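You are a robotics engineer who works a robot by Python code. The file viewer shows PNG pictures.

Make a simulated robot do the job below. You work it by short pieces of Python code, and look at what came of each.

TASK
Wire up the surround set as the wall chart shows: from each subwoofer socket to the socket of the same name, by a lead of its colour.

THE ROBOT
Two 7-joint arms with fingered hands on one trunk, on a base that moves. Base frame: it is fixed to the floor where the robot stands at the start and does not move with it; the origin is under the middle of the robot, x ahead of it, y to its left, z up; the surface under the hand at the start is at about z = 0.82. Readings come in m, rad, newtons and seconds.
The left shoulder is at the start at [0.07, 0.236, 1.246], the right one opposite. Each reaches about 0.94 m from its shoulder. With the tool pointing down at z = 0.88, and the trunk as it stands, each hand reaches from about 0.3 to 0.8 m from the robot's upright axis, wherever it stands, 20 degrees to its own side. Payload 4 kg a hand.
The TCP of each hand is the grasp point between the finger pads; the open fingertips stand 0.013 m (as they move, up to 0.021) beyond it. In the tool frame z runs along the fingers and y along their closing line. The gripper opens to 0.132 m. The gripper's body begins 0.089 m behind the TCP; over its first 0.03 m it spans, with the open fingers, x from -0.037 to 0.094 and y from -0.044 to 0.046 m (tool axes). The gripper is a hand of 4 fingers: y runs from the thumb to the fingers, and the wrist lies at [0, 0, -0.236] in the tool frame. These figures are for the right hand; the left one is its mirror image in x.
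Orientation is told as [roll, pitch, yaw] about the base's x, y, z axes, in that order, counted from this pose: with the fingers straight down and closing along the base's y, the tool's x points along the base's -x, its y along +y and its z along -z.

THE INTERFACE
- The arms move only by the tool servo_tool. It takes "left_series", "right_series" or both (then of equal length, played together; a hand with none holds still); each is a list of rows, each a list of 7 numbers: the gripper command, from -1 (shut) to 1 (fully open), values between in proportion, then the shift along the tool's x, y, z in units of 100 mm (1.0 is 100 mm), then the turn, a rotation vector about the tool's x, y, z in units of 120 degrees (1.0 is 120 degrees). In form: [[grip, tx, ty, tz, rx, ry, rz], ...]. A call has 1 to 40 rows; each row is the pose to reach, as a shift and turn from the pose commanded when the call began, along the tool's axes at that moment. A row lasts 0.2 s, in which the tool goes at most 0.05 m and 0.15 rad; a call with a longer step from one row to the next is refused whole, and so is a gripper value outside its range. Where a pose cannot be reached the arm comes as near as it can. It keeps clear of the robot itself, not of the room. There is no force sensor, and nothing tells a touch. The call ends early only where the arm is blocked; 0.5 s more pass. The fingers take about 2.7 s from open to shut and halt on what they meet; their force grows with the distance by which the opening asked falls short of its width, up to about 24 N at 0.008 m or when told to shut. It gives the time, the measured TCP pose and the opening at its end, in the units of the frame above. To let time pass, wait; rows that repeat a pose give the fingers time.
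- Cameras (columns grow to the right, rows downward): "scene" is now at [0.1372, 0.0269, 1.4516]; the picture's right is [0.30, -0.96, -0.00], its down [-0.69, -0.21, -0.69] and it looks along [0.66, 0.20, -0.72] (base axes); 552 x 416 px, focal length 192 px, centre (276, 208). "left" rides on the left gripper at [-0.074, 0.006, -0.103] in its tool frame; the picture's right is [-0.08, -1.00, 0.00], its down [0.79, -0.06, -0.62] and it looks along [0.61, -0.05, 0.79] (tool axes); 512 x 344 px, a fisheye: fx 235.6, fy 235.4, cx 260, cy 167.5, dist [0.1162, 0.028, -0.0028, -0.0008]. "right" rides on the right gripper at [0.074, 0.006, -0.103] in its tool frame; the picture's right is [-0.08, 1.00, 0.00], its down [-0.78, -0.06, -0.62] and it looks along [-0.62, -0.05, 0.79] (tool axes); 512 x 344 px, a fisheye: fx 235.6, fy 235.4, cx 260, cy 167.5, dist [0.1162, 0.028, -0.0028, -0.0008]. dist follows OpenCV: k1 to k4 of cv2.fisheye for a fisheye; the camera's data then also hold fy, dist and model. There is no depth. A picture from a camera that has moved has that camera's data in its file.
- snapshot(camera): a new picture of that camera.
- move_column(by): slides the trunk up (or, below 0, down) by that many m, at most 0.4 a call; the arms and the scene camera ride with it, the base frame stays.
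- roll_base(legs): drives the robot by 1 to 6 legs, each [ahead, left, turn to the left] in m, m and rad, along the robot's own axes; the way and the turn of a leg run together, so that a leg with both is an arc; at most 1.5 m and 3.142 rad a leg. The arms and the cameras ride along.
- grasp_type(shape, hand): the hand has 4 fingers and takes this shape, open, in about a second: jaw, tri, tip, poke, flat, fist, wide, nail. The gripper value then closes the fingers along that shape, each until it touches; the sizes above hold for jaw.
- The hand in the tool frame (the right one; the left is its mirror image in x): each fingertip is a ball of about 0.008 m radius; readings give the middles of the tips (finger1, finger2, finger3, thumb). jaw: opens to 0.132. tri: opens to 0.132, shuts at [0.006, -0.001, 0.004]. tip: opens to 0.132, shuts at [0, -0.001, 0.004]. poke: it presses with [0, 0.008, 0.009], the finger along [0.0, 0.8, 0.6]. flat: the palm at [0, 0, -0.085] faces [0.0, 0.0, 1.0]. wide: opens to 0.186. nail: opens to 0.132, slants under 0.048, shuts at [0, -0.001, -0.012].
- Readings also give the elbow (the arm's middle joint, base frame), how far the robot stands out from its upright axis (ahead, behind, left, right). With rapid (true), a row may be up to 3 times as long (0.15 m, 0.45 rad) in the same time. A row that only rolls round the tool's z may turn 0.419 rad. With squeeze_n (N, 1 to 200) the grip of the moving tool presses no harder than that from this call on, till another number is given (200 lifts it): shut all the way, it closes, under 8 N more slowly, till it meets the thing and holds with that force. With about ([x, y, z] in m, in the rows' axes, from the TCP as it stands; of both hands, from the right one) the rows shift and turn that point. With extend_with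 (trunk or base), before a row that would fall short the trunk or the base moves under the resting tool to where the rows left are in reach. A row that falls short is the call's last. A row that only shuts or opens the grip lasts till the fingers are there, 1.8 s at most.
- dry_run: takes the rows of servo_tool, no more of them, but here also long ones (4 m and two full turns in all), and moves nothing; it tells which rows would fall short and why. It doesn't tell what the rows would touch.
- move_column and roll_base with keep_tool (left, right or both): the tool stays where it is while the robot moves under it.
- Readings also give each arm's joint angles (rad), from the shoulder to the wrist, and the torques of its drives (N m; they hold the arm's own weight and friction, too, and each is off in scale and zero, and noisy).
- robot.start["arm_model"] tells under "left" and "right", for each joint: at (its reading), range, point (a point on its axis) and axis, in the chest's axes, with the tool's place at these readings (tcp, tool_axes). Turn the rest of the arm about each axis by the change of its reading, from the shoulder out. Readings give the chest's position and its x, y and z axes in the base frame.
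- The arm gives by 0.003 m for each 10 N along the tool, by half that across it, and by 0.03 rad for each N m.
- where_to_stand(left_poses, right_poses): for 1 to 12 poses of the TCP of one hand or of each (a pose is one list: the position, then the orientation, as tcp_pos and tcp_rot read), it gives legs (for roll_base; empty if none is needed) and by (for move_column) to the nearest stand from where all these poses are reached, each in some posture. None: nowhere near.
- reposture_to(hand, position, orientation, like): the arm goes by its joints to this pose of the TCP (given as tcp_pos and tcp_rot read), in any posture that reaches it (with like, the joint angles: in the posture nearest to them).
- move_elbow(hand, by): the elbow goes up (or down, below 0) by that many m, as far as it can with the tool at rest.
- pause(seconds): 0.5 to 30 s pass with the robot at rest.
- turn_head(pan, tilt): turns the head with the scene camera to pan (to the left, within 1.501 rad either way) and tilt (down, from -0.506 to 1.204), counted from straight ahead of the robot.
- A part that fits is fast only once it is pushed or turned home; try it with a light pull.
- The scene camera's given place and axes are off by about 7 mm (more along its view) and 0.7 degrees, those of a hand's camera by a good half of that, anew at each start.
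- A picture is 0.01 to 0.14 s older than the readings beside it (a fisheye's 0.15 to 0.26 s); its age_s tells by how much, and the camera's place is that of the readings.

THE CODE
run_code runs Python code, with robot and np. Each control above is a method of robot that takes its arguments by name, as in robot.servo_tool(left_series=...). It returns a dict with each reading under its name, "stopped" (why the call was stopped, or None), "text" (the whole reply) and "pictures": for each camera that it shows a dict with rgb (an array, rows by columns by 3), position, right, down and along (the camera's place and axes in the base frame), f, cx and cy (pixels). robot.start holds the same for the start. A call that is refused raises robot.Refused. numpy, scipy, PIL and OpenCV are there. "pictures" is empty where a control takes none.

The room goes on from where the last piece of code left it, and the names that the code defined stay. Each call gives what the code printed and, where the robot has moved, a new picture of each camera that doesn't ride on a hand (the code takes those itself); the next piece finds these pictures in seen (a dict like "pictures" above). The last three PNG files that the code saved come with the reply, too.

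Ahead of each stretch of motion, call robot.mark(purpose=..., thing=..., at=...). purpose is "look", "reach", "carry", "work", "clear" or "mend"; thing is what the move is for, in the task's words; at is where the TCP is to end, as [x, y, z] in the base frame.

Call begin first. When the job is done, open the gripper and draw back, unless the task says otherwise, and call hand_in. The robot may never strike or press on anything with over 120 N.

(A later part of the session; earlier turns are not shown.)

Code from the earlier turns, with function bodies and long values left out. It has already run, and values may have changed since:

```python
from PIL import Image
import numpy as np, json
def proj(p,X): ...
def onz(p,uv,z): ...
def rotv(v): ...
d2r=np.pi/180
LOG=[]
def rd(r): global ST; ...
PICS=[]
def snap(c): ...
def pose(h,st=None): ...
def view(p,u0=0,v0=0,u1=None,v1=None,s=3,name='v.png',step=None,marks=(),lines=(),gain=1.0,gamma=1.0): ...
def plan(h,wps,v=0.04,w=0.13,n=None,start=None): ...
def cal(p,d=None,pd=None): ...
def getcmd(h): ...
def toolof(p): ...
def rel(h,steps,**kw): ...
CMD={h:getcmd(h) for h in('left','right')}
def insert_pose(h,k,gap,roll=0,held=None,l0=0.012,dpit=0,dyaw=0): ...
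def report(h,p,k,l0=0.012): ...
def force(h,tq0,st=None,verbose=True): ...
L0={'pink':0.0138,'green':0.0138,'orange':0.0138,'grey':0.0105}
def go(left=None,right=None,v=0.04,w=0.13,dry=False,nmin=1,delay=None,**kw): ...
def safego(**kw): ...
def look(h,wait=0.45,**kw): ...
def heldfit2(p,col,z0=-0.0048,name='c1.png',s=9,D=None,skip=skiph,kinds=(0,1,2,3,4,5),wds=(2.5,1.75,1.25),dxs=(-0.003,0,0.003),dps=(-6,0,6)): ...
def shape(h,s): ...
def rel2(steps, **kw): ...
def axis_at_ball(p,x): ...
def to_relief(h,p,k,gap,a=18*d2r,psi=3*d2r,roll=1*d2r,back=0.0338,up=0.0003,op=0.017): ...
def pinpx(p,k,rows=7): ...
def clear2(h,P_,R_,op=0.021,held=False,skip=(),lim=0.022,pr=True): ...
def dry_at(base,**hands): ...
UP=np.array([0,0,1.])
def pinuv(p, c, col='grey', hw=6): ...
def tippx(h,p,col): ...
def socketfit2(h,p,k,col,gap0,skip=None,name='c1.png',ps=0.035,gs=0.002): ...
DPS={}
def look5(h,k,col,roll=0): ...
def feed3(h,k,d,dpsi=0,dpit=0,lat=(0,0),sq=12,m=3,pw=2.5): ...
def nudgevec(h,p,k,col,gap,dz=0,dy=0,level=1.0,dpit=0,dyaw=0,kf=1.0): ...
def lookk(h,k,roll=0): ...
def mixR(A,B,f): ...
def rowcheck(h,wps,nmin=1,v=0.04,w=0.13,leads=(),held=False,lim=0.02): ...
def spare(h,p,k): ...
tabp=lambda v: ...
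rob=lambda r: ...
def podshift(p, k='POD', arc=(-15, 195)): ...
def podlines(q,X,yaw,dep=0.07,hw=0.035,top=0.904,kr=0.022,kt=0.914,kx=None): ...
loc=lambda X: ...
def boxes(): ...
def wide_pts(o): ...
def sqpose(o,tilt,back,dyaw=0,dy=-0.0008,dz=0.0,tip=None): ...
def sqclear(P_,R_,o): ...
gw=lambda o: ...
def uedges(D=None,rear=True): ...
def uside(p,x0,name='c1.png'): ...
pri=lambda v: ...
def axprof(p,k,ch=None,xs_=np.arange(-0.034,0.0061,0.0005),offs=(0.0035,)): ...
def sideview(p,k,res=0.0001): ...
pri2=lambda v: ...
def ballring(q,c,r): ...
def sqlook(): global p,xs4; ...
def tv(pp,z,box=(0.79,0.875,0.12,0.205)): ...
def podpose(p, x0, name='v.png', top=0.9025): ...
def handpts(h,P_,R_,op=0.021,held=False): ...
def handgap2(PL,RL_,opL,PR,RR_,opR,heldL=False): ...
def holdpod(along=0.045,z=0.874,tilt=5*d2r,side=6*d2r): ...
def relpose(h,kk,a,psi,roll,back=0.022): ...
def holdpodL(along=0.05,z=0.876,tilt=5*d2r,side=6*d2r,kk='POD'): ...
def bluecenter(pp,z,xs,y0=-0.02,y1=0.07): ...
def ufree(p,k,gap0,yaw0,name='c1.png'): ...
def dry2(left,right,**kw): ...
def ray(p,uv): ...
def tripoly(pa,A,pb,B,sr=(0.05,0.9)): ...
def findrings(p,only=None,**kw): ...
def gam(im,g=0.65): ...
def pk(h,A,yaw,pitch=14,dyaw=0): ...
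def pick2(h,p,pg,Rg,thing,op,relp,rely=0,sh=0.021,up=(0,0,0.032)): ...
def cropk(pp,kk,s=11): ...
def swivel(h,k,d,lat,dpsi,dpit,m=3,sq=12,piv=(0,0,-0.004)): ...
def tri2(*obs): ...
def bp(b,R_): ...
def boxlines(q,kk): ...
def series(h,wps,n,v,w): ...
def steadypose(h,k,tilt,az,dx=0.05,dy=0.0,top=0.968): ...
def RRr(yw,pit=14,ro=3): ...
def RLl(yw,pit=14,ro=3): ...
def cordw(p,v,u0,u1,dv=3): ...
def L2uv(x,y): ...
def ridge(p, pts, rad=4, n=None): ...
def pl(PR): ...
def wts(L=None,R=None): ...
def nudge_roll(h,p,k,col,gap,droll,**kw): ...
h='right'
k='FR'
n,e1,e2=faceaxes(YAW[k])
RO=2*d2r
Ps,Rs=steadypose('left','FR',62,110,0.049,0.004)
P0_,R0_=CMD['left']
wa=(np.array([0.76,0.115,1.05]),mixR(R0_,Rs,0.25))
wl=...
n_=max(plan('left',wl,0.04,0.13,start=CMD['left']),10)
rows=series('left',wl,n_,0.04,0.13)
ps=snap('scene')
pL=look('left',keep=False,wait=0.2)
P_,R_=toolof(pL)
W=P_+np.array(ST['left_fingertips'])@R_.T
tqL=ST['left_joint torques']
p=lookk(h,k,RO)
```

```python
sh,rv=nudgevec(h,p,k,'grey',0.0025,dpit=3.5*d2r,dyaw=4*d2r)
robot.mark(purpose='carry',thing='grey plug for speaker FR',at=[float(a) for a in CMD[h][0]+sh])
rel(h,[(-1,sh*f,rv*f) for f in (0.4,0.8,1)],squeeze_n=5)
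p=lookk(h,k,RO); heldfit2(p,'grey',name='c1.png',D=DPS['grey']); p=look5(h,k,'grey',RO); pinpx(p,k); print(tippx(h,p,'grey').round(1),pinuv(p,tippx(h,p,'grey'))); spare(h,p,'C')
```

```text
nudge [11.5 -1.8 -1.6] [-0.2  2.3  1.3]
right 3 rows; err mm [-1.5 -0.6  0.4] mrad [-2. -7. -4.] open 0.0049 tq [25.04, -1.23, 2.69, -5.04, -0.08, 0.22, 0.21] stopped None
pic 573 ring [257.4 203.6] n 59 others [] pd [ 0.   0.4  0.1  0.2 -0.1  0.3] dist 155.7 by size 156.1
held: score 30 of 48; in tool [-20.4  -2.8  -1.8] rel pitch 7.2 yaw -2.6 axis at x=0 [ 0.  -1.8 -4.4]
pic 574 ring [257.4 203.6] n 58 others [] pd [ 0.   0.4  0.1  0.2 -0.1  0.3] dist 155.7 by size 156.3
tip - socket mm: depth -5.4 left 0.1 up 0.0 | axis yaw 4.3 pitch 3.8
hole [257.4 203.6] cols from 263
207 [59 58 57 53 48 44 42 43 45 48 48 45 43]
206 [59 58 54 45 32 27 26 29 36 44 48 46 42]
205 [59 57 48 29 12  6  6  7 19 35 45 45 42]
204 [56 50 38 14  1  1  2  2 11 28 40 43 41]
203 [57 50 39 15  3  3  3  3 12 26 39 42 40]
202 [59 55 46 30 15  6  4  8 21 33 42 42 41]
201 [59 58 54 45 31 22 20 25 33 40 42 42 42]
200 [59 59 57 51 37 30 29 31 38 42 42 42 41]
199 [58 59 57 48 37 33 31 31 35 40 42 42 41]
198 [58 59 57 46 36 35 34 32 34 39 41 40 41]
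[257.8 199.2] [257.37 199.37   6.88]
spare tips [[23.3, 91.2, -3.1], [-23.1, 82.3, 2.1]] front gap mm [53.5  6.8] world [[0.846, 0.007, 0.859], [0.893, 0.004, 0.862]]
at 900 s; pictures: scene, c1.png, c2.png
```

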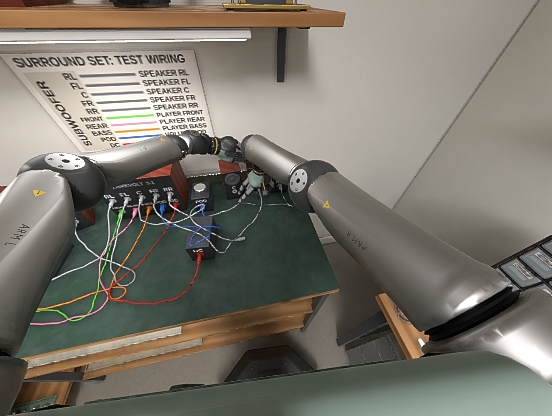

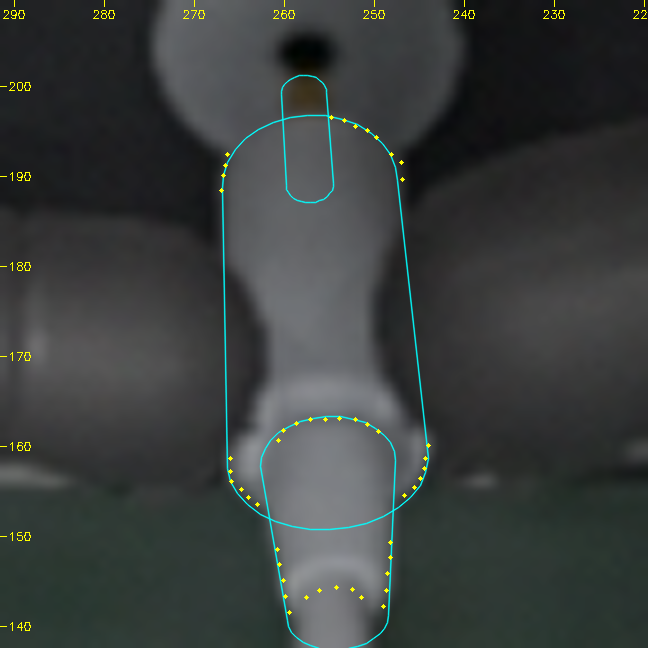

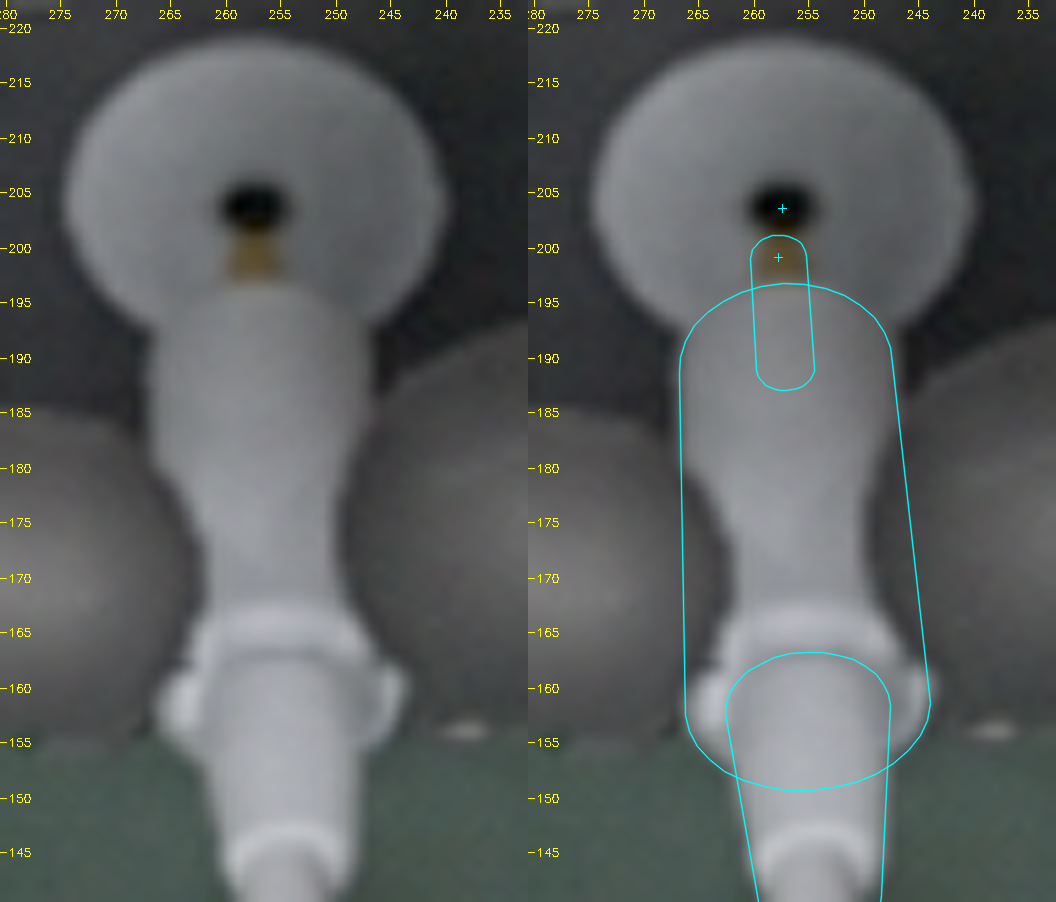

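```python
sh,rv=nudgevec(h,p,k,'grey',0.0012,dpit=3.5*d2r,dyaw=5*d2r,dy=0.0001); sh=sh+n*0.001
rel(h,[(-1,sh*f,rv*f) for f in (0.6,1)],squeeze_n=10)
p=look5(h,k,'grey',RO); pinpx(p,k); print(tippx(h,p,'grey').round(1),pinuv(p,tippx(h,p,'grey'))); spare(h,p,'C'); P_,R_=toolof(p); clear2(h,P_,R_,0.005,False)
```

```text
nudge [ 4.1 -0.4  0.2] [-0.1  0.3  0.7]
right 2 rows; err mm [-7.1  0.1  1.9] mrad [ 7. -4. -9.] open 0.0037 tq [24.45, -1.6, 2.82, -5.28, -0.05, 0.22, 0.25] stopped None
pic 575 ring [256.6 203.4] n 60 others [] pd [-0.2  0.  -0.3 -0.   0.3  0. ] dist 156.9 by size 156.9
tip - socket mm: depth -6.3 left 0.5 up 0.8 | axis yaw 4.6 pitch 3.4
hole [256.6 203.4] cols from 263
207 [65 63 62 61 57 53 51 50 50 51 51 49 46]
206 [63 63 61 56 48 40 36 35 40 45 48 48 46]
205 [62 61 58 48 31 16 11 11 20 34 44 46 47]
204 [61 57 53 37 18  5  3  2  5 19 34 43 44]
203 [60 58 50 40 28 16  8  3  3 13 33 42 44]
202 [62 58 53 44 37 28 20 11  9 20 36 42 43]
201 [63 60 55 43 39 32 26 22 25 31 39 42 40]
200 [62 61 54 44 38 32 28 29 34 38 41 41 40]
199 [64 59 53 44 43 37 33 35 38 41 40 41 41]
198 [62 61 58 54 56 55 51 51 50 47 43 42 39]
[257.8 199.2] [258.32 200.92  10.66]
spare tips [[22.3, 89.1, -1.3], [-23.2, 78.4, 3.3]] front gap mm [53.7  7.9] world [[0.846, 0.005, 0.859], [0.892, 0.001, 0.863]]
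clear FR body-25,-30,-105 11 | C f3 12 | RR body-25,-30,-105 13
at 901 s; pictures: scene, c2.png
```

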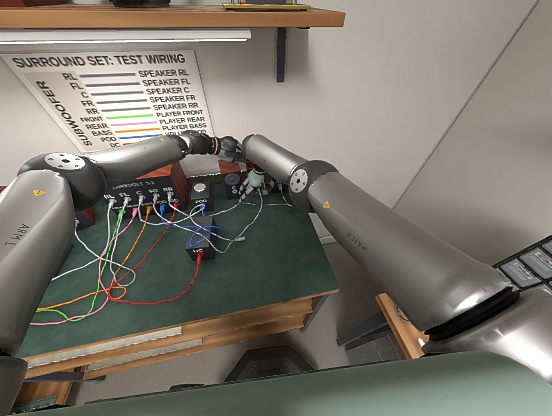

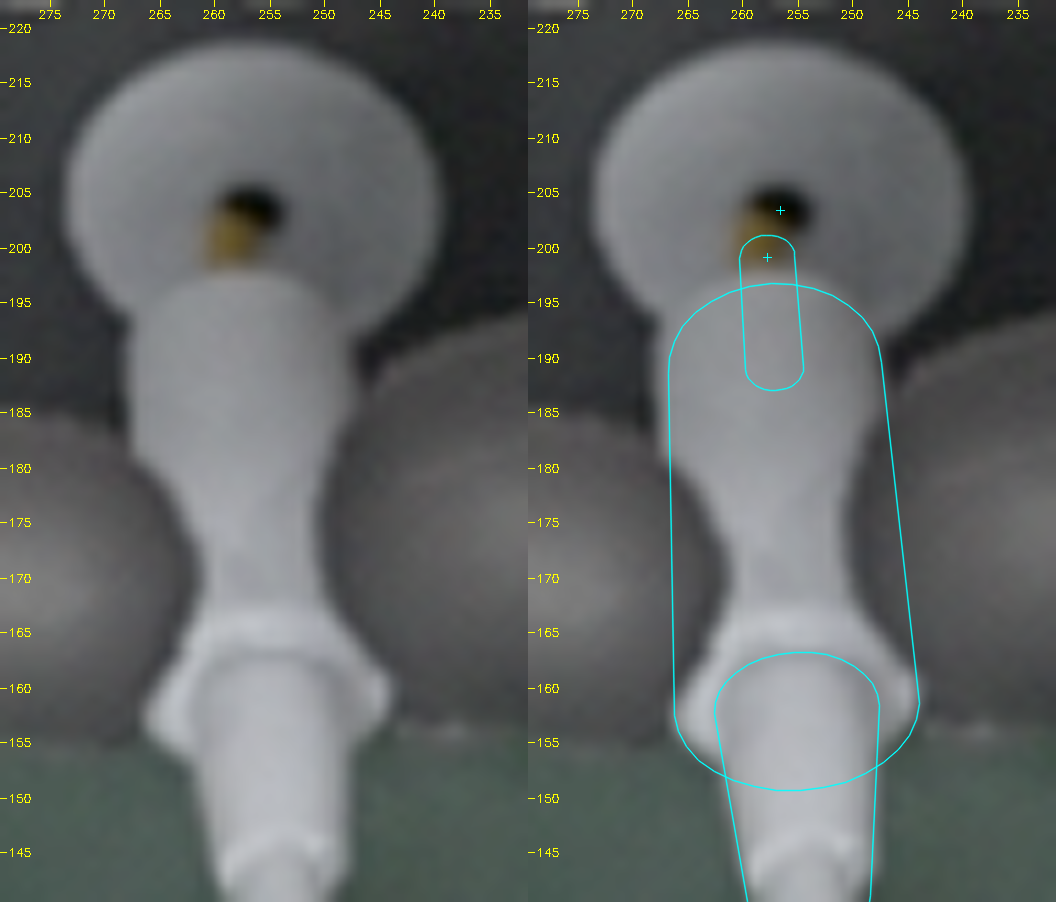

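```python
print(ST['right_joint angles'],ST['left_joint angles'],ST['chest position'],ST['stopped']); print(ST['text'][:200])
heldfit2(p,'grey',name='c1.png',D=DPS['grey']); report(h,p,k,L0['grey'])
Rc=CMD[h][1]
for d_ in (0.0,0.005,0.012):
    r=robot.dry_run(right_series=[[-1.0]+[float(a) for a in Rc.T@(n*d_)*10]+[0,0,0]]); print(d_,r['text'][:420])
print(handgap2(*pose('left'),0,*pose('right'),0.004))
```

```text
[1.534, -0.295, -2.555, 0.33, -0.84, 0.777, 0.831] [1.588, 0.279, -2.142, 0.77, 0.103, 0.653, -1.41] [0.1392, 0.0062, 1.2397] None
time: 900.6
left_tcp_pos: [0.9609, -0.0707, 1.0087]
left_tcp_rot: [-1.096, -0.005, 0.352]
left_opening: 0.0
left_shape: flat
left_fingertips: [[-0.0236, 0.0087, 0.0136], [0.0, 0.0258, 0.0158], [0.0231
held: score 33 of 49; in tool [-20.6  -2.3  -2.6] rel pitch 5.0 yaw -1.6 axis at x=0 [ 0.  -1.7 -4.4]
tip - socket mm: depth -6.3 left 1.1 up 2.1 | axis yaw 5.6 pitch 5.6
0.0 every row is in reach
right fingertips at the last pose, as now bent (base frame): [[0.845, 0.006, 0.857], [0.876, -0.071, 0.868], [0.892, 0.001, 0.861], [0.878, -0.094, 0.869]]
0.005 right hand would fall short: row 1 (row 1: joint 3 at its end (1 is at the shoulder); short by 0.005 m and 0.0 rad; another posture of the arm reaches the last pose; with extend_with the robot looks for a place from which the rows are in reach)
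right fingertips at the last pose, as now bent (base frame): [[0.85, 0.006, 0.857], [0.881, -0.072, 0.868], [0.897, 0.001, 0.861], [0.883, -0.094, 0.869]]
0.012 right hand would fall short: row 1 (row 1: joint 3 at its end (1 is at the shoulder); short by 0.012 m and 0.0 rad; another posture of the arm reaches the last pose; with extend_with the robot looks for a place from which the rows are in reach)
right fingertips at the last pose, as now bent (base frame): [[0.857, 0.006, 0.857], [0.888, -0.072, 0.868], [0.904, 0.001, 0.861], [0.89, -0.094, 0.869]]
(0.026, 'f3P', 'body-25,30,-105')
at 901 s; pictures: scene, c1.png
```

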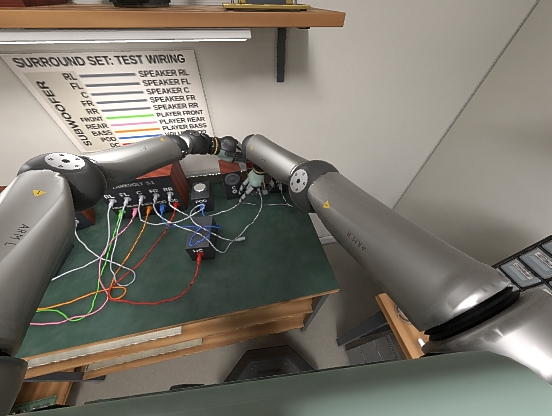

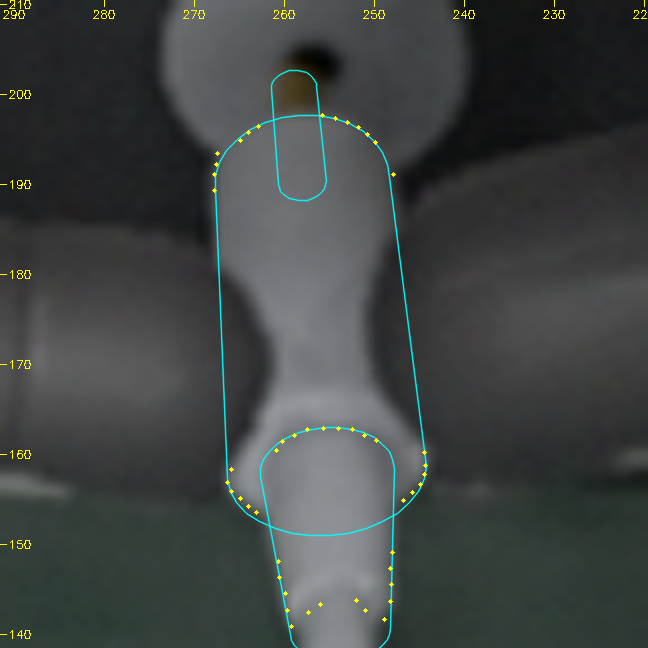

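```python
prev=None
for a in LOG:
    b=a.get('robot x, y, heading')
    if b and (prev is None or np.abs(np.array(b)-prev).max()>0.003): print(round(a['time']),b,a.get('stands out'),a.get('stopped'),a['chest position'][2]); prev=np.array(b)
qs=cal(PICS[[q_['id'] for q_ in PICS if q_['cam']=='scene'][-1]])
for uv in [(20,362),(150,332),(250,309),(335,290)]: print('table edge',onz(qs,uv,0.82).round(3))
Pc,Rc=CMD[h]
for dz in (0.06,0.10,0.14):
    for d_ in (0.008,0.016):
        r=robot.dry_run(right_series=[[-1.0]+[float(a) for a in Rc.T@(UP*dz)*10]+[0,0,0],[-1.0]+[float(a) for a in Rc.T@(n*d_+UP*dz)*10]+[0,0,0]]); print(dz,d_,r['text'][:130].replace('\n',' '))
```

```text
1 [-0.0002, 0.0028, 0.0] [0.602, 0.288, 0.5, 0.372] None 1.2454
4 [0.0985, 0.0017, -0.003] [0.603, 0.288, 0.5, 0.372] None 1.2451
45 [0.1363, 0.4022, 0.004] [0.547, 0.288, 0.642, 0.436] None 1.2466
219 [0.1402, 0.4011, 0.003] [0.722, 0.288, 0.345, 0.655] None 1.2426
256 [0.132, 0.5941, 0.147] [0.705, 0.288, 0.399, 0.653] None 1.241
294 [0.1278, 0.4504, -0.206] [0.831, 0.288, 0.298, 0.469] None 1.2409
368 [0.1277, 0.4485, -0.306] [0.83, 0.288, 0.296, 0.472] None 1.2408
379 [0.1281, 0.4527, 0.234] [0.83, 0.288, 0.303, 0.472] None 1.238
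560 [0.1317, 0.1983, 0.093] [0.772, 0.288, 0.436, 0.31] None 1.3218
609 [0.138, 0.0038, -0.096] [0.604, 0.288, 0.493, 0.411] None 1.2343
table edge [0.428 0.588 0.82 ]
table edge [0.431 0.287 0.82 ]
table edge [0.435 0.013 0.82 ]
table edge [ 0.436 -0.256  0.82 ]
0.06 0.008 every row is in reach right fingertips at the last pose, as now bent (base frame): [[0.852, 0.005, 0.917], [0.883, -0.072, 0.928],
0.06 0.016 right hand would fall short: row 2 (row 2: joint 3 at its end (1 is at the shoulder); short by 0.008 m and 0.0 rad; another postur
0.1 0.008 every row is in reach right fingertips at the last pose, as now bent (base frame): [[0.852, 0.005, 0.957], [0.883, -0.072, 0.968],
0.1 0.016 right hand would fall short: row 2 (row 2: joint 3 at its end (1 is at the shoulder); short by 0.006 m and 0.0 rad; another postur
0.14 0.008 every row is in reach right fingertips at the last pose, as now bent (base frame): [[0.852, 0.004, 0.997], [0.883, -0.073, 1.008],
0.14 0.016 right hand would fall short: row 2 (row 2: joint 3 at its end (1 is at the shoulder); short by 0.007 m and 0.0 rad; another postur
at 901 s; pictures: scene
```

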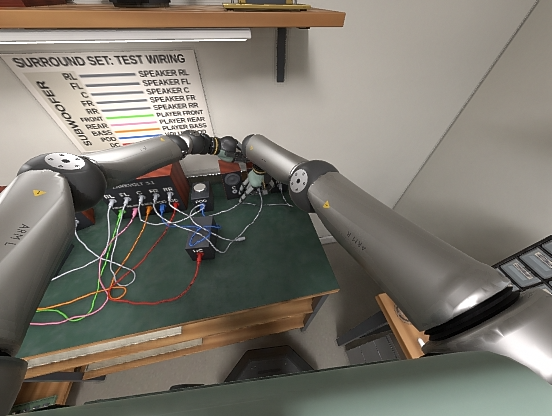

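```python
b=ST['robot x, y, heading']; b2=(b[0],b[1],b[2]+0.085)
Pf,Rf=insert_pose(h,k,-0.009,RO,l0=L0['grey'],dyaw=4*d2r,dpit=5*d2r)
print(dry_at(b2,right=[(Pf,Rf)])); print(dry_at(b2,left=[CMD['left']]))
robot.mark(purpose='mend',thing='grey plug for speaker FR',at=[float(a) for a in pose(h)[0]])
rel(h,[(-1,-n*0.009)],squeeze_n=5)
r=rd(robot.roll_base(legs=[[0,0,0.085]],keep_tool='both')); print(r['stopped'],r['robot x, y, heading'],r['text'][:150])
for hh in('left','right'): print(hh,'err',((pose(hh)[0]-CMD[hh][0])*1000).round(1),r[hh+'_joint angles'],r[hh+'_joint torques'],r[hh+'_opening']); 
p=lookk(h,k,RO); heldfit2(p,'grey',name='c1.png',D=DPS['grey']); report(h,p,k,L0['grey']); force('left',tqL)
```

```text
every row is in reach right
every row is in reach left
right 1 rows; err mm [-7.2  0.6  0.5] mrad [  7.  -6. -11.] open 0.0038 tq [24.89, -2.09, 3.52, -4.61, 0.1, 0.35, 0.3] stopped None
None [0.1369, 0.0054, -0.009] time: 902.5
left_tcp_pos: [0.9627, -0.0716, 1.0079]
left_tcp_rot: [-1.099, -0.004, 0.354]
left_opening: 0.0
left_shape: flat
left_fingertips: [[-0.023
left err [ 0.  -0.2 12.9] [1.522, 0.087, -2.11, 0.531, 0.089, 0.763, -1.412] [19.47, 1.19, -0.85, -1.14, -2.18, -0.45, -0.2] 0.0
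right err [-8.1  0.3  1. ] [1.616, -0.005, -2.159, 0.705, -1.012, 0.379, 0.728] [25.48, -1.78, 5.84, -2.94, -0.02, 0.37, 0.19] 0.0038
pic 576 ring [258.  211.7] n 60 others [] pd [ 0.1 -0.9  0.1 -0.4 -0.2 -0.7] dist 164.8 by size 165.7
held: score 32 of 45; in tool [-20.6  -2.5  -3. ] rel pitch 4.5 yaw -2.0 axis at x=0 [ 0.  -1.8 -4.7]
tip - socket mm: depth -16.0 left -0.5 up 1.9 | axis yaw 4.9 pitch 6.1
force on world N [  5.6  -2.9 -20.2] res [-2.    0.58 -0.78 -0.1   0.16 -0.01 -0.06]
at 903 s; pictures: scene, c1.png
```

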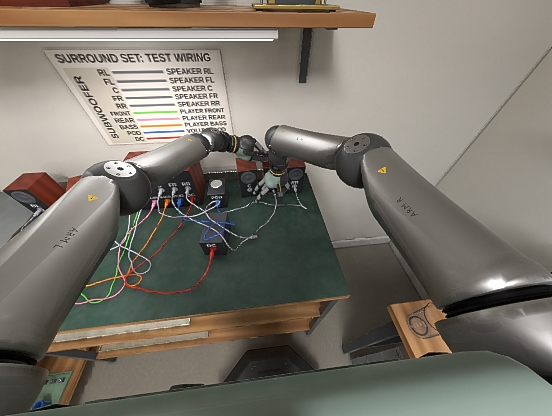

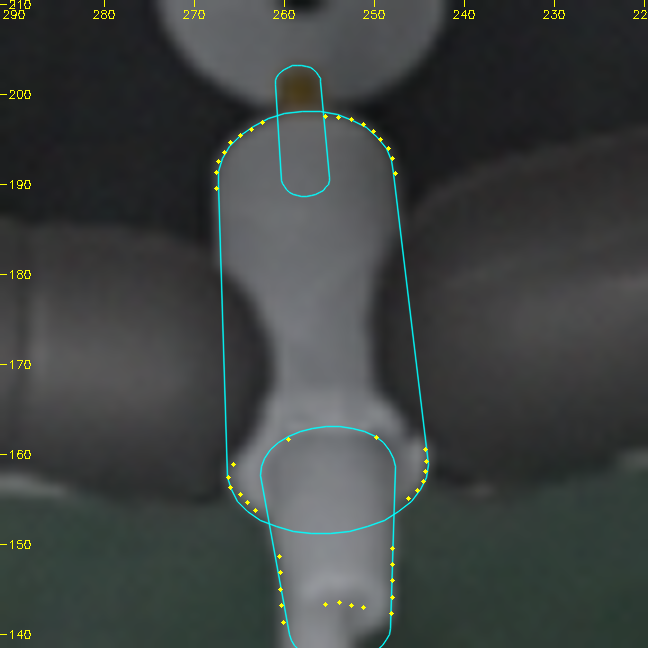

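```python
CMD['right']=getcmd('right'); CMD['left']=getcmd('left')
p=lookk(h,k,RO); sh,rv=nudgevec(h,p,k,'grey',0.0015,dpit=5*d2r,dyaw=4*d2r)
robot.mark(purpose='carry',thing='grey plug for speaker FR',at=[float(a) for a in CMD[h][0]+sh])
rel(h,[(-1,sh*f,rv*f) for f in (0.45,0.85,1)],squeeze_n=5)
p=lookk(h,k,RO); heldfit2(p,'grey',name='c1.png',D=DPS['grey']); p=look5(h,k,'grey',RO); pinpx(p,k); print(tippx(h,p,'grey').round(1),pinuv(p,tippx(h,p,'grey'))); spare(h,p,'C'); P_,R_=toolof(p); clear2(h,P_,R_,0.005,False); print(ST['right_joint angles'])
```

```text
right cmd [ 0.8695 -0.0791  0.8584] [ 0.0358 -0.1861  0.1182] res 0.0011 meas [0.8695, -0.0807, 0.8582] [0.037, -0.185, 0.12] 0.9
left cmd [ 0.9636 -0.0705  1.0063] [-1.0975 -0.004   0.3536] res 0.0007 meas [0.9627, -0.0716, 1.0079] [-1.099, -0.004, 0.354] 1.2
pic 577 ring [258.  211.7] n 59 others [] pd [ 0.1 -0.9  0.1 -0.4 -0.1 -0.7] dist 164.8 by size 166.1
nudge [14.4  1.  -1.3] [ 0.   1.1 -0.9]
right 3 rows; err mm [-1.5 -0.5  0.3] mrad [ 1. -2.  4.] open 0.0037 tq [25.3, -2.14, 3.93, -3.96, 0.14, 0.33, 0.29] stopped None
pic 578 ring [254.2 202.3] n 57 others ['RR'] pd [-0.3  0.4  0.7  4.  -0.8 -2.6] dist 152.6 by size 150.7
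held: score 31 of 45; in tool [-20.7  -3.2  -2.6] rel pitch 5.7 yaw -3.6 axis at x=0 [ 0.  -1.9 -4.6]
pic 579 ring [254.2 202.3] n 60 others ['RR'] pd [-0.3  0.4  0.7  3.9 -0.7 -2.5] dist 152.6 by size 151.0
tip - socket mm: depth -2.1 left 1.7 up 0.3 | axis yaw 2.5 pitch 3.9
hole [254.2 202.4] cols from 260
206 [47 45 45 43 40 36 35 33 30 30 29 31 31]
205 [45 42 41 35 31 25 22 22 24 27 28 29 30]
204 [43 39 35 24 11  6  4  6 13 24 27 28 28]
203 [42 37 29 22 15  8  2  2  5 16 23 27 28]
202 [42 34 27 24 23 18  8  2  4 16 23 27 28]
201 [42 33 27 26 28 24 14  5  7 19 25 28 29]
200 [40 31 28 27 27 25 18 11 17 23 27 28 28]
199 [41 32 31 31 32 30 24 19 25 25 26 27 28]
198 [46 42 44 44 44 43 39 34 34 31 27 26 26]
197 [57 58 60 60 60 59 56 53 49 41 32 29 26]
[256.9 200.8] [256.46 200.93  10.81]
spare tips [[22.5, 80.9, 2.1], [-23.1, 80.6, 1.6]] front gap mm [47.5  2.6] world [[0.852, 0.0, 0.856], [0.897, 0.005, 0.864]]
clear C f3 6 | FR body-25,-30,-105 7 | RR body-25,-30,-105 12
[1.567, -0.131, -2.285, 0.45, -1.011, 0.557, 0.691]
at 904 s; pictures: scene, c1.png, c2.png
```

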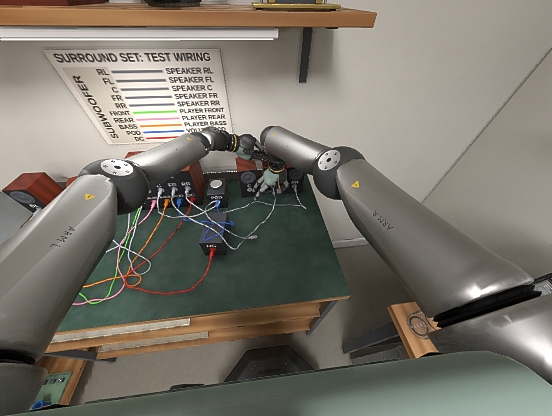

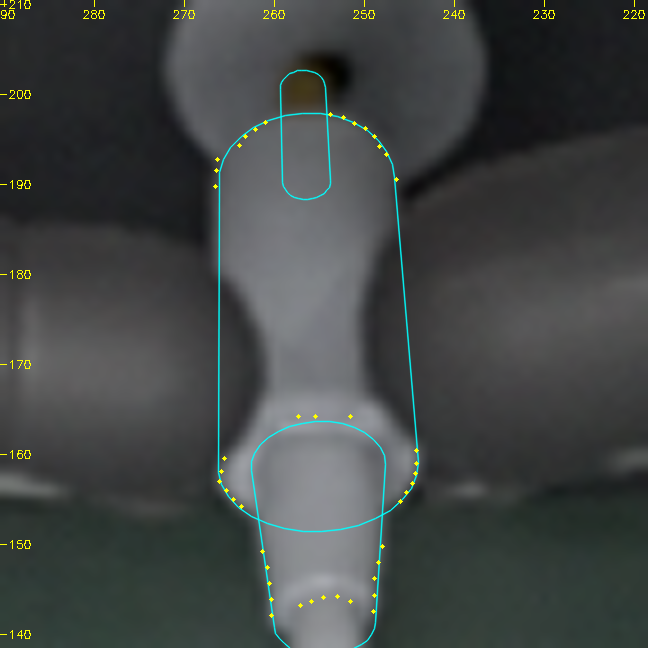

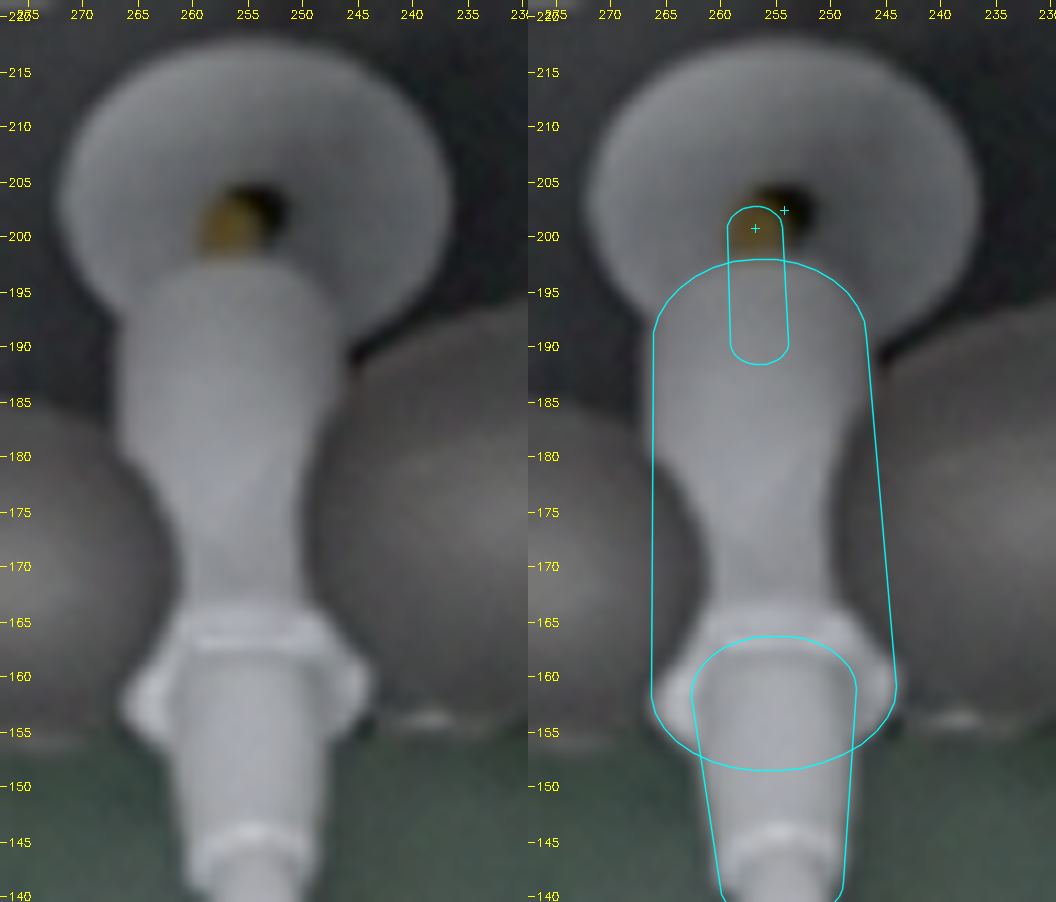

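```python
force('left',tqL); print(ST['left_tcp_pos'],ST['left_joint torques'],ST['right_tcp_pos'],ST['right_tcp_rot'])
for i in (573,575,577,579):
    q_=PICS[i]; print(i,q_['st']['right_tcp_pos'],q_['st']['right_tcp_rot'],q_['st']['left_tcp_pos'],q_['st']['chest position'])
ims=[view(PICS[i],232,185,282,230,9,None,gamma=0.6,gain=1.3,step=5) for i in (573,577,579)]; Image.fromarray(np.concatenate(ims,1)).save('a.png'); view(p,s=2,name='b.png',gamma=0.7)
```

```text
force on world N [ 3.1 -0.  -8.2] res [-0.58 -0.04 -0.74 -0.22  0.08  0.   -0.07]
[0.9642, -0.0725, 1.0111] [29.4, 1.82, 2.88, -3.64, 0.01, -0.51, -0.21] [0.8824, -0.0787, 0.8574] [0.039, -0.17, 0.105]
573 [0.8799, -0.0812, 0.8574] [0.024, -0.192, 0.117] [0.9609, -0.0707, 1.0086] [0.1392, 0.0062, 1.2397]
575 [0.8795, -0.0809, 0.8591] [0.033, -0.185, 0.122] [0.9609, -0.0707, 1.0087] [0.1392, 0.0062, 1.2397]
577 [0.8695, -0.0807, 0.8582] [0.037, -0.185, 0.12] [0.9627, -0.0716, 1.0079] [0.1391, 0.0039, 1.2386]
579 [0.8824, -0.0787, 0.8574] [0.039, -0.17, 0.105] [0.9642, -0.0725, 1.0111] [0.1421, 0.0056, 1.2386]
at 904 s; pictures: a.png, b.png
```

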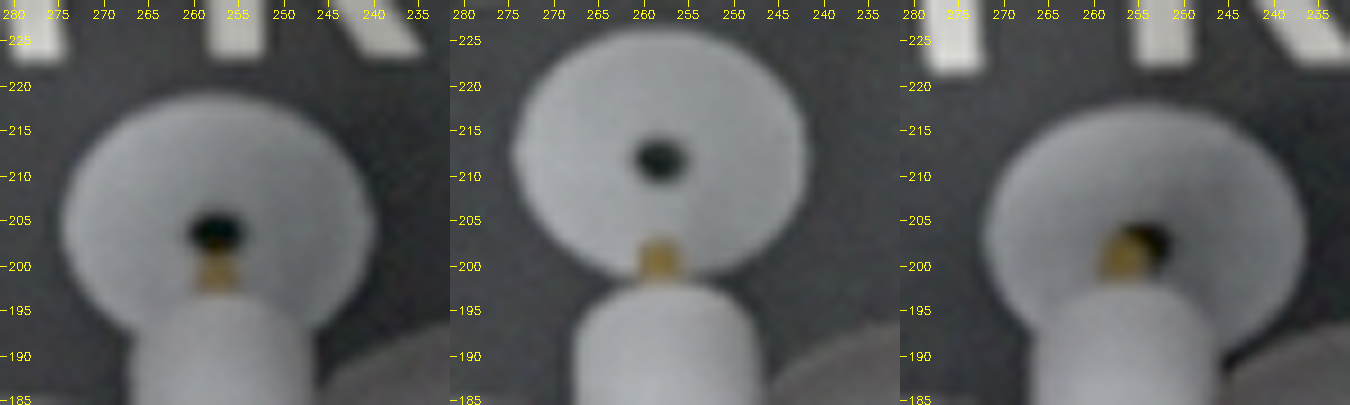

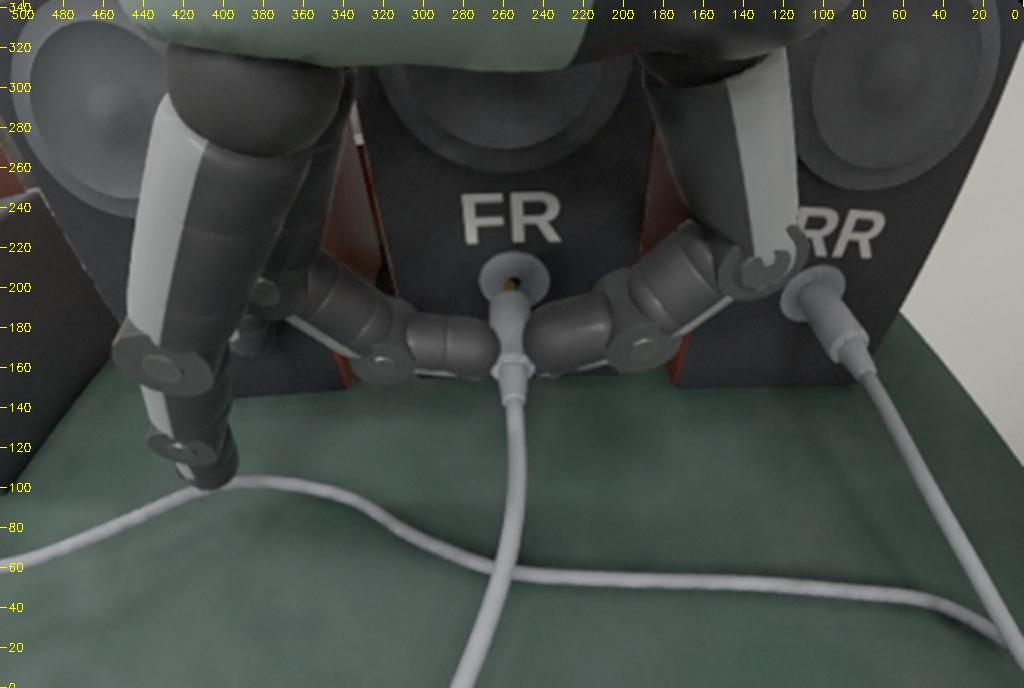

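```python
robot.mark(purpose='work',thing='grey plug for speaker FR',at=[float(a) for a in CMD[h][0]+n*0.006])
rel2({'left':[(1,np.array([-0.0015,0.002,-0.009])*f) for f in (0.6,1)],'right':[(-1,-e1*0.002)]*2},squeeze_n=5); force('left',tqL)
p=look5(h,k,'grey',RO); pinpx(p,k); print(tippx(h,p,'grey').round(1),pinuv(p,tippx(h,p,'grey'))); spare(h,p,'C'); print(ST['right_tcp_pos'],ST['right_joint angles'])
```

```text
left 2 rows; err mm [ 1.2 -2.2 12.6] open 0.0 stopped None
right 2 rows; err mm [-1.2 -0.6  0.5] open 0.0037 stopped None
force on world N [  1.5  -0.5 -16.9] res [-3.17  0.66 -0.6  -0.38  0.2  -0.01 -0.03]
pic 580 ring [257.3 202.3] n 60 others [] pd [ 0.3  0.3  0.5  0.2 -0.5  0.2] dist 152.4 by size 152.9
tip - socket mm: depth -1.9 left -0.3 up 0.1 | axis yaw 2.7 pitch 3.9
hole [257.3 202.3] cols from 263
206 [56 55 53 47 43 41 41 40 39 37 35 35 35]
205 [55 54 49 40 32 30 30 31 34 35 35 34 35]
204 [53 50 42 25 14 13 11 12 19 28 34 35 35]
203 [53 48 35 20 24 26 24 16 11 24 35 35 36]
202 [53 46 36 28 31 32 28 22 16 21 33 36 35]
201 [54 49 44 35 36 30 29 25 22 27 34 37 35]
200 [56 53 48 39 35 30 28 28 30 33 35 37 34]
199 [56 53 50 40 38 35 33 34 35 36 38 36 33]
198 [54 53 54 51 51 51 50 48 48 47 42 39 35]
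197 [56 58 62 66 69 69 68 66 63 60 55 48 40]
[256.9 200.8] [257.79 201.18  12.07]
spare tips [[22.5, 80.9, 2.1], [-23.1, 80.6, 1.6]] front gap mm [47.8  2.9] world [[0.852, -0.002, 0.855], [0.897, 0.003, 0.863]]
[0.8827, -0.0808, 0.8576] [1.567, -0.126, -2.281, 0.454, -1.012, 0.555, 0.688]
at 905 s; pictures: scene, c2.png
```

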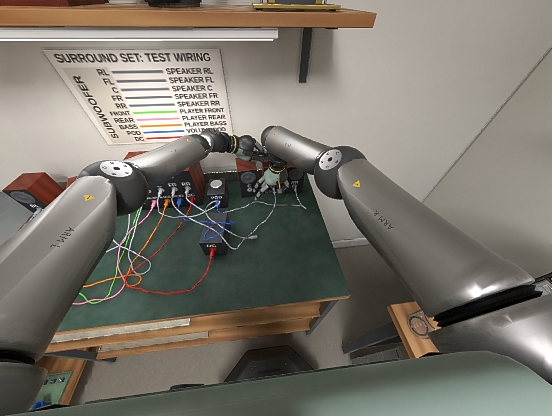

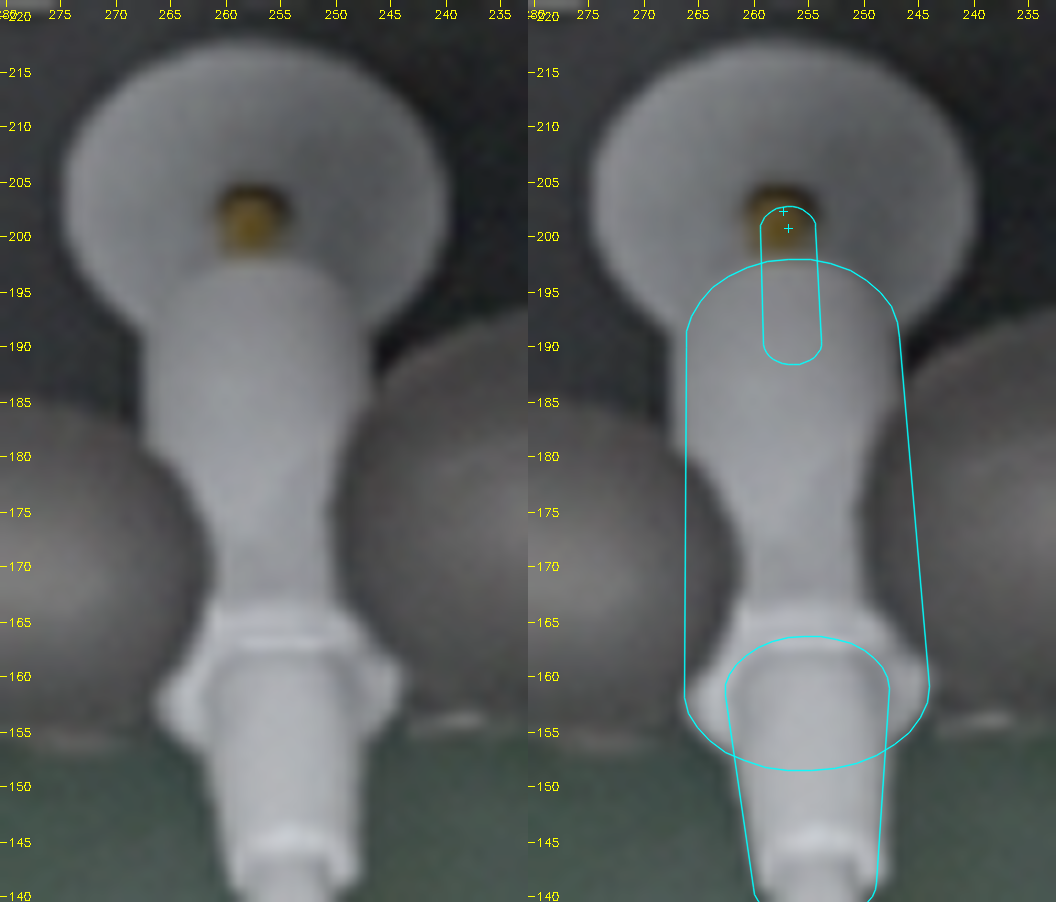

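```python
tq0=ST[h+'_joint torques']
feed3(h,k,0.008,dpsi=2*d2r,dpit=1*d2r,lat=(-0.0002,-0.0002),sq=9); force(h,tq0)
p=look5(h,k,'grey',RO); spare(h,p,'C'); x,sc=socketfit2(h,p,k,'grey',0.007,name='v.png',ps=0.08); print(ST['right_joint angles'])
```

```text
right 3 rows; err mm [-3.  -0.7  0.4] mrad [-0.  4.  1.] open 0.0038 tq [28.16, -1.45, 4.32, -5.93, 1.56, -0.64, 0.21] stopped None
force on world N [6.9 1.4 0.7] res [-0.07  0.36  0.16 -0.03  0.01  0.01 -0.07]
pic 581 ring [256.4 197.6] n 60 others ['RR'] pd [-1.   0.7  0.8  4.3 -0.5 -2.7] dist 148.4 by size 146.8
tip - socket mm: depth 3.0 left 0.5 up 0.4 | axis yaw 4.3 pitch 4.7
spare tips [[23.9, 78.5, 2.0], [-23.2, 80.3, 3.2]] front gap mm [46.3 -0.1] world [[0.854, -0.005, 0.854], [0.9, 0.003, 0.862]]
socket fit: score 13 of 30, gap 9.1 mm, yaw 1.1 pitch -3.3
[1.553, -0.148, -2.33, 0.408, -0.977, 0.597, 0.67]
at 907 s; pictures: scene, c2.png, v.png
```

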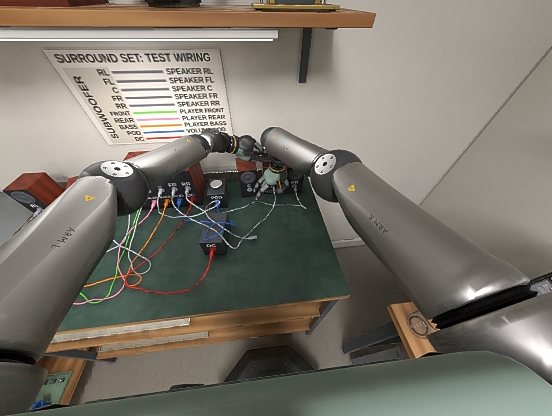

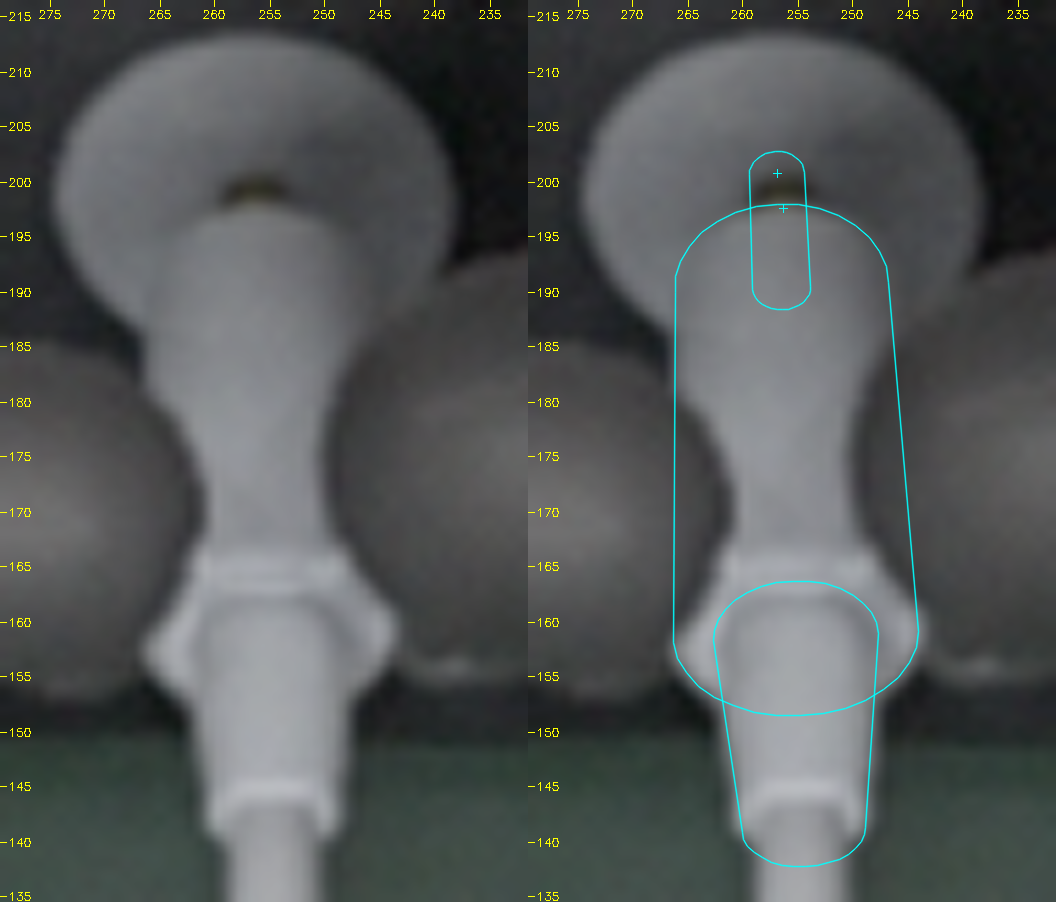

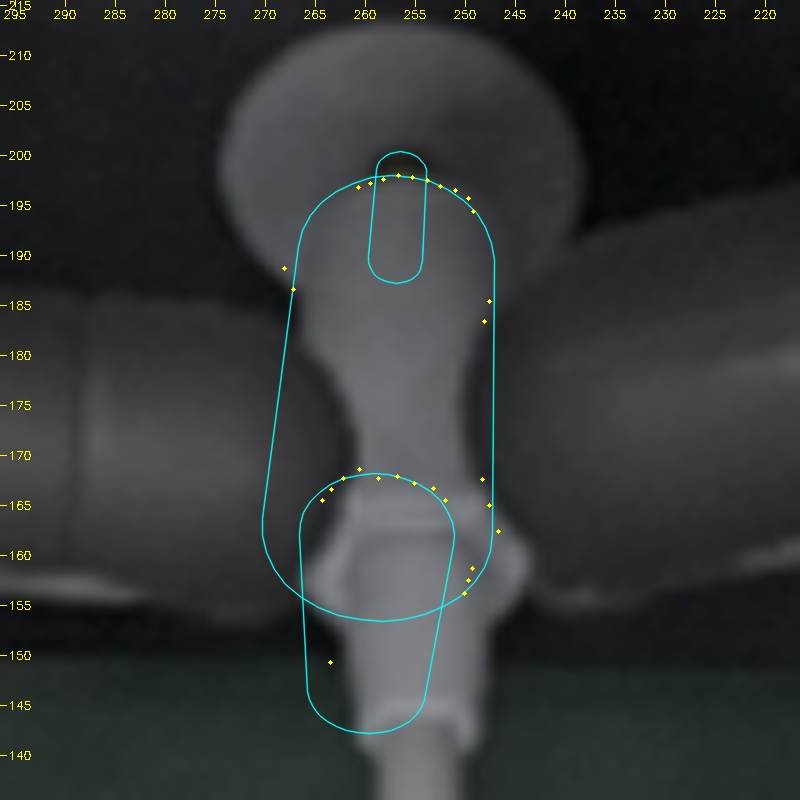

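```python
feed3(h,k,0.0035,dpsi=0.5*d2r,dpit=0.5*d2r,lat=(0,0.0005),sq=13,m=2); F=force(h,tq0)
p=look5(h,k,'grey',RO); spare(h,p,'C'); print(ST['right_joint angles'])
for ps_ in (4,6,8):
    P_,R_=relpose(h,k,16,ps_,2,0.030); print(ps_,end=' '); clear2(h,P_,R_,0.004,False)
```

```text
right 2 rows; err mm [-3.9 -0.4 -1.5] mrad [0. 9. 6.] open 0.0034 tq [29.54, -1.43, 3.69, -8.09, 2.69, -1.42, 0.35] stopped None
force on world N [12.5  2.4  0.4] res [-0.65  0.2  -0.45 -0.7   0.03  0.07  0.07]
pic 582 ring [256. 196.] n 58 others ['RR'] pd [-1.3  0.3  0.6  4.2 -0.3 -3.2] dist 146.6 by size 144.8
tip - socket mm: depth 5.1 left 0.9 up 0.2 | axis yaw 5.1 pitch 4.9
spare tips [[22.0, 77.2, 3.2], [-23.2, 80.3, 3.2]] front gap mm [43.2 -1. ] world [[0.858, -0.007, 0.853], [0.901, 0.003, 0.862]]
[1.543, -0.166, -2.379, 0.374, -0.951, 0.644, 0.675]
4 clear C f3 -2 | FR body-25,-30,-105 14 | RR body-25,-30,-105 14
6 clear C f3 2 | FR body-25,-30,-105 13 | RR body-25,-30,-105 13
8 clear C f3 5 | FR body-25,-30,-105 12 | RR thP 13
at 908 s; pictures: scene, c2.png
```

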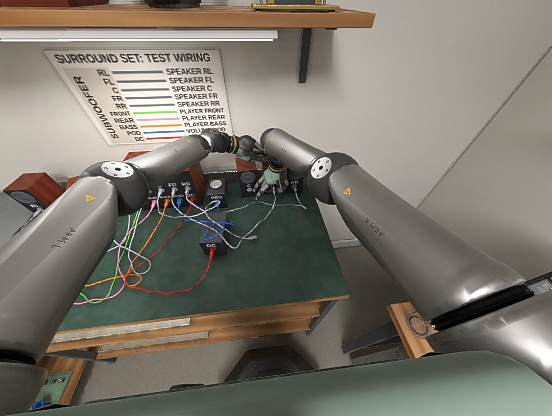

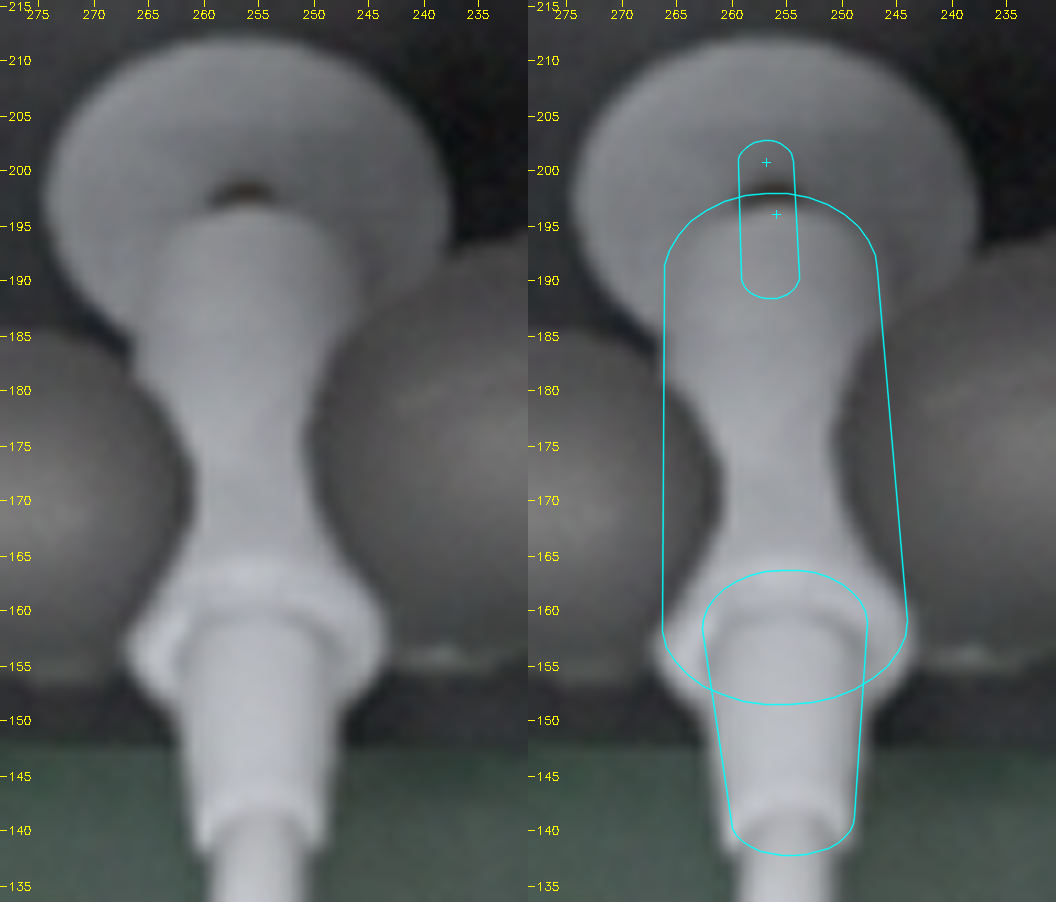

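```python
to_relief(h,p,k,0.0072,a=17*d2r,psi=6.5*d2r,roll=RO,op=0.016)
p=lookk(h,k,RO); x,sc=socketfit2(h,p,k,'grey',0.0075,name='c1.png'); axis_at_ball(p,x); spare(h,p,'C'); force('left',tqL); print(ST['right_joint angles'])
```

```text
right 4 rows; err mm [ 1.5  0.1 -1.1] mrad [0. 2. 3.] open 0.0158 tq [24.89, -1.29, 7.56, -1.02, 0.28, 0.25, 0.28] stopped None
pic 583 ring [257.9 206.1] n 60 others [] pd [ 0.3 -0.9  0.6 -0.3 -0.6 -0.7] dist 156.7 by size 159.8
socket fit: score 57 of 75, gap 7.5 mm, yaw 1.4 pitch 3.6
axis at ball plane [ 0.  -0.6 -9.2] ball behind shoulder 32.0
spare tips [[22.6, 101.3, -10.1], [-23.4, 102.0, -12.1]] front gap mm [54.3 11.1] world [[0.844, 0.018, 0.859], [0.887, 0.023, 0.875]]
force on world N [  1.9  -1.2 -17.4] res [-2.08  0.74 -0.55  0.06  0.15 -0.02 -0.02]
[1.574, 0.105, -1.967, 0.859, -1.009, 0.084, 0.716]
at 909 s; pictures: scene, c1.png
```

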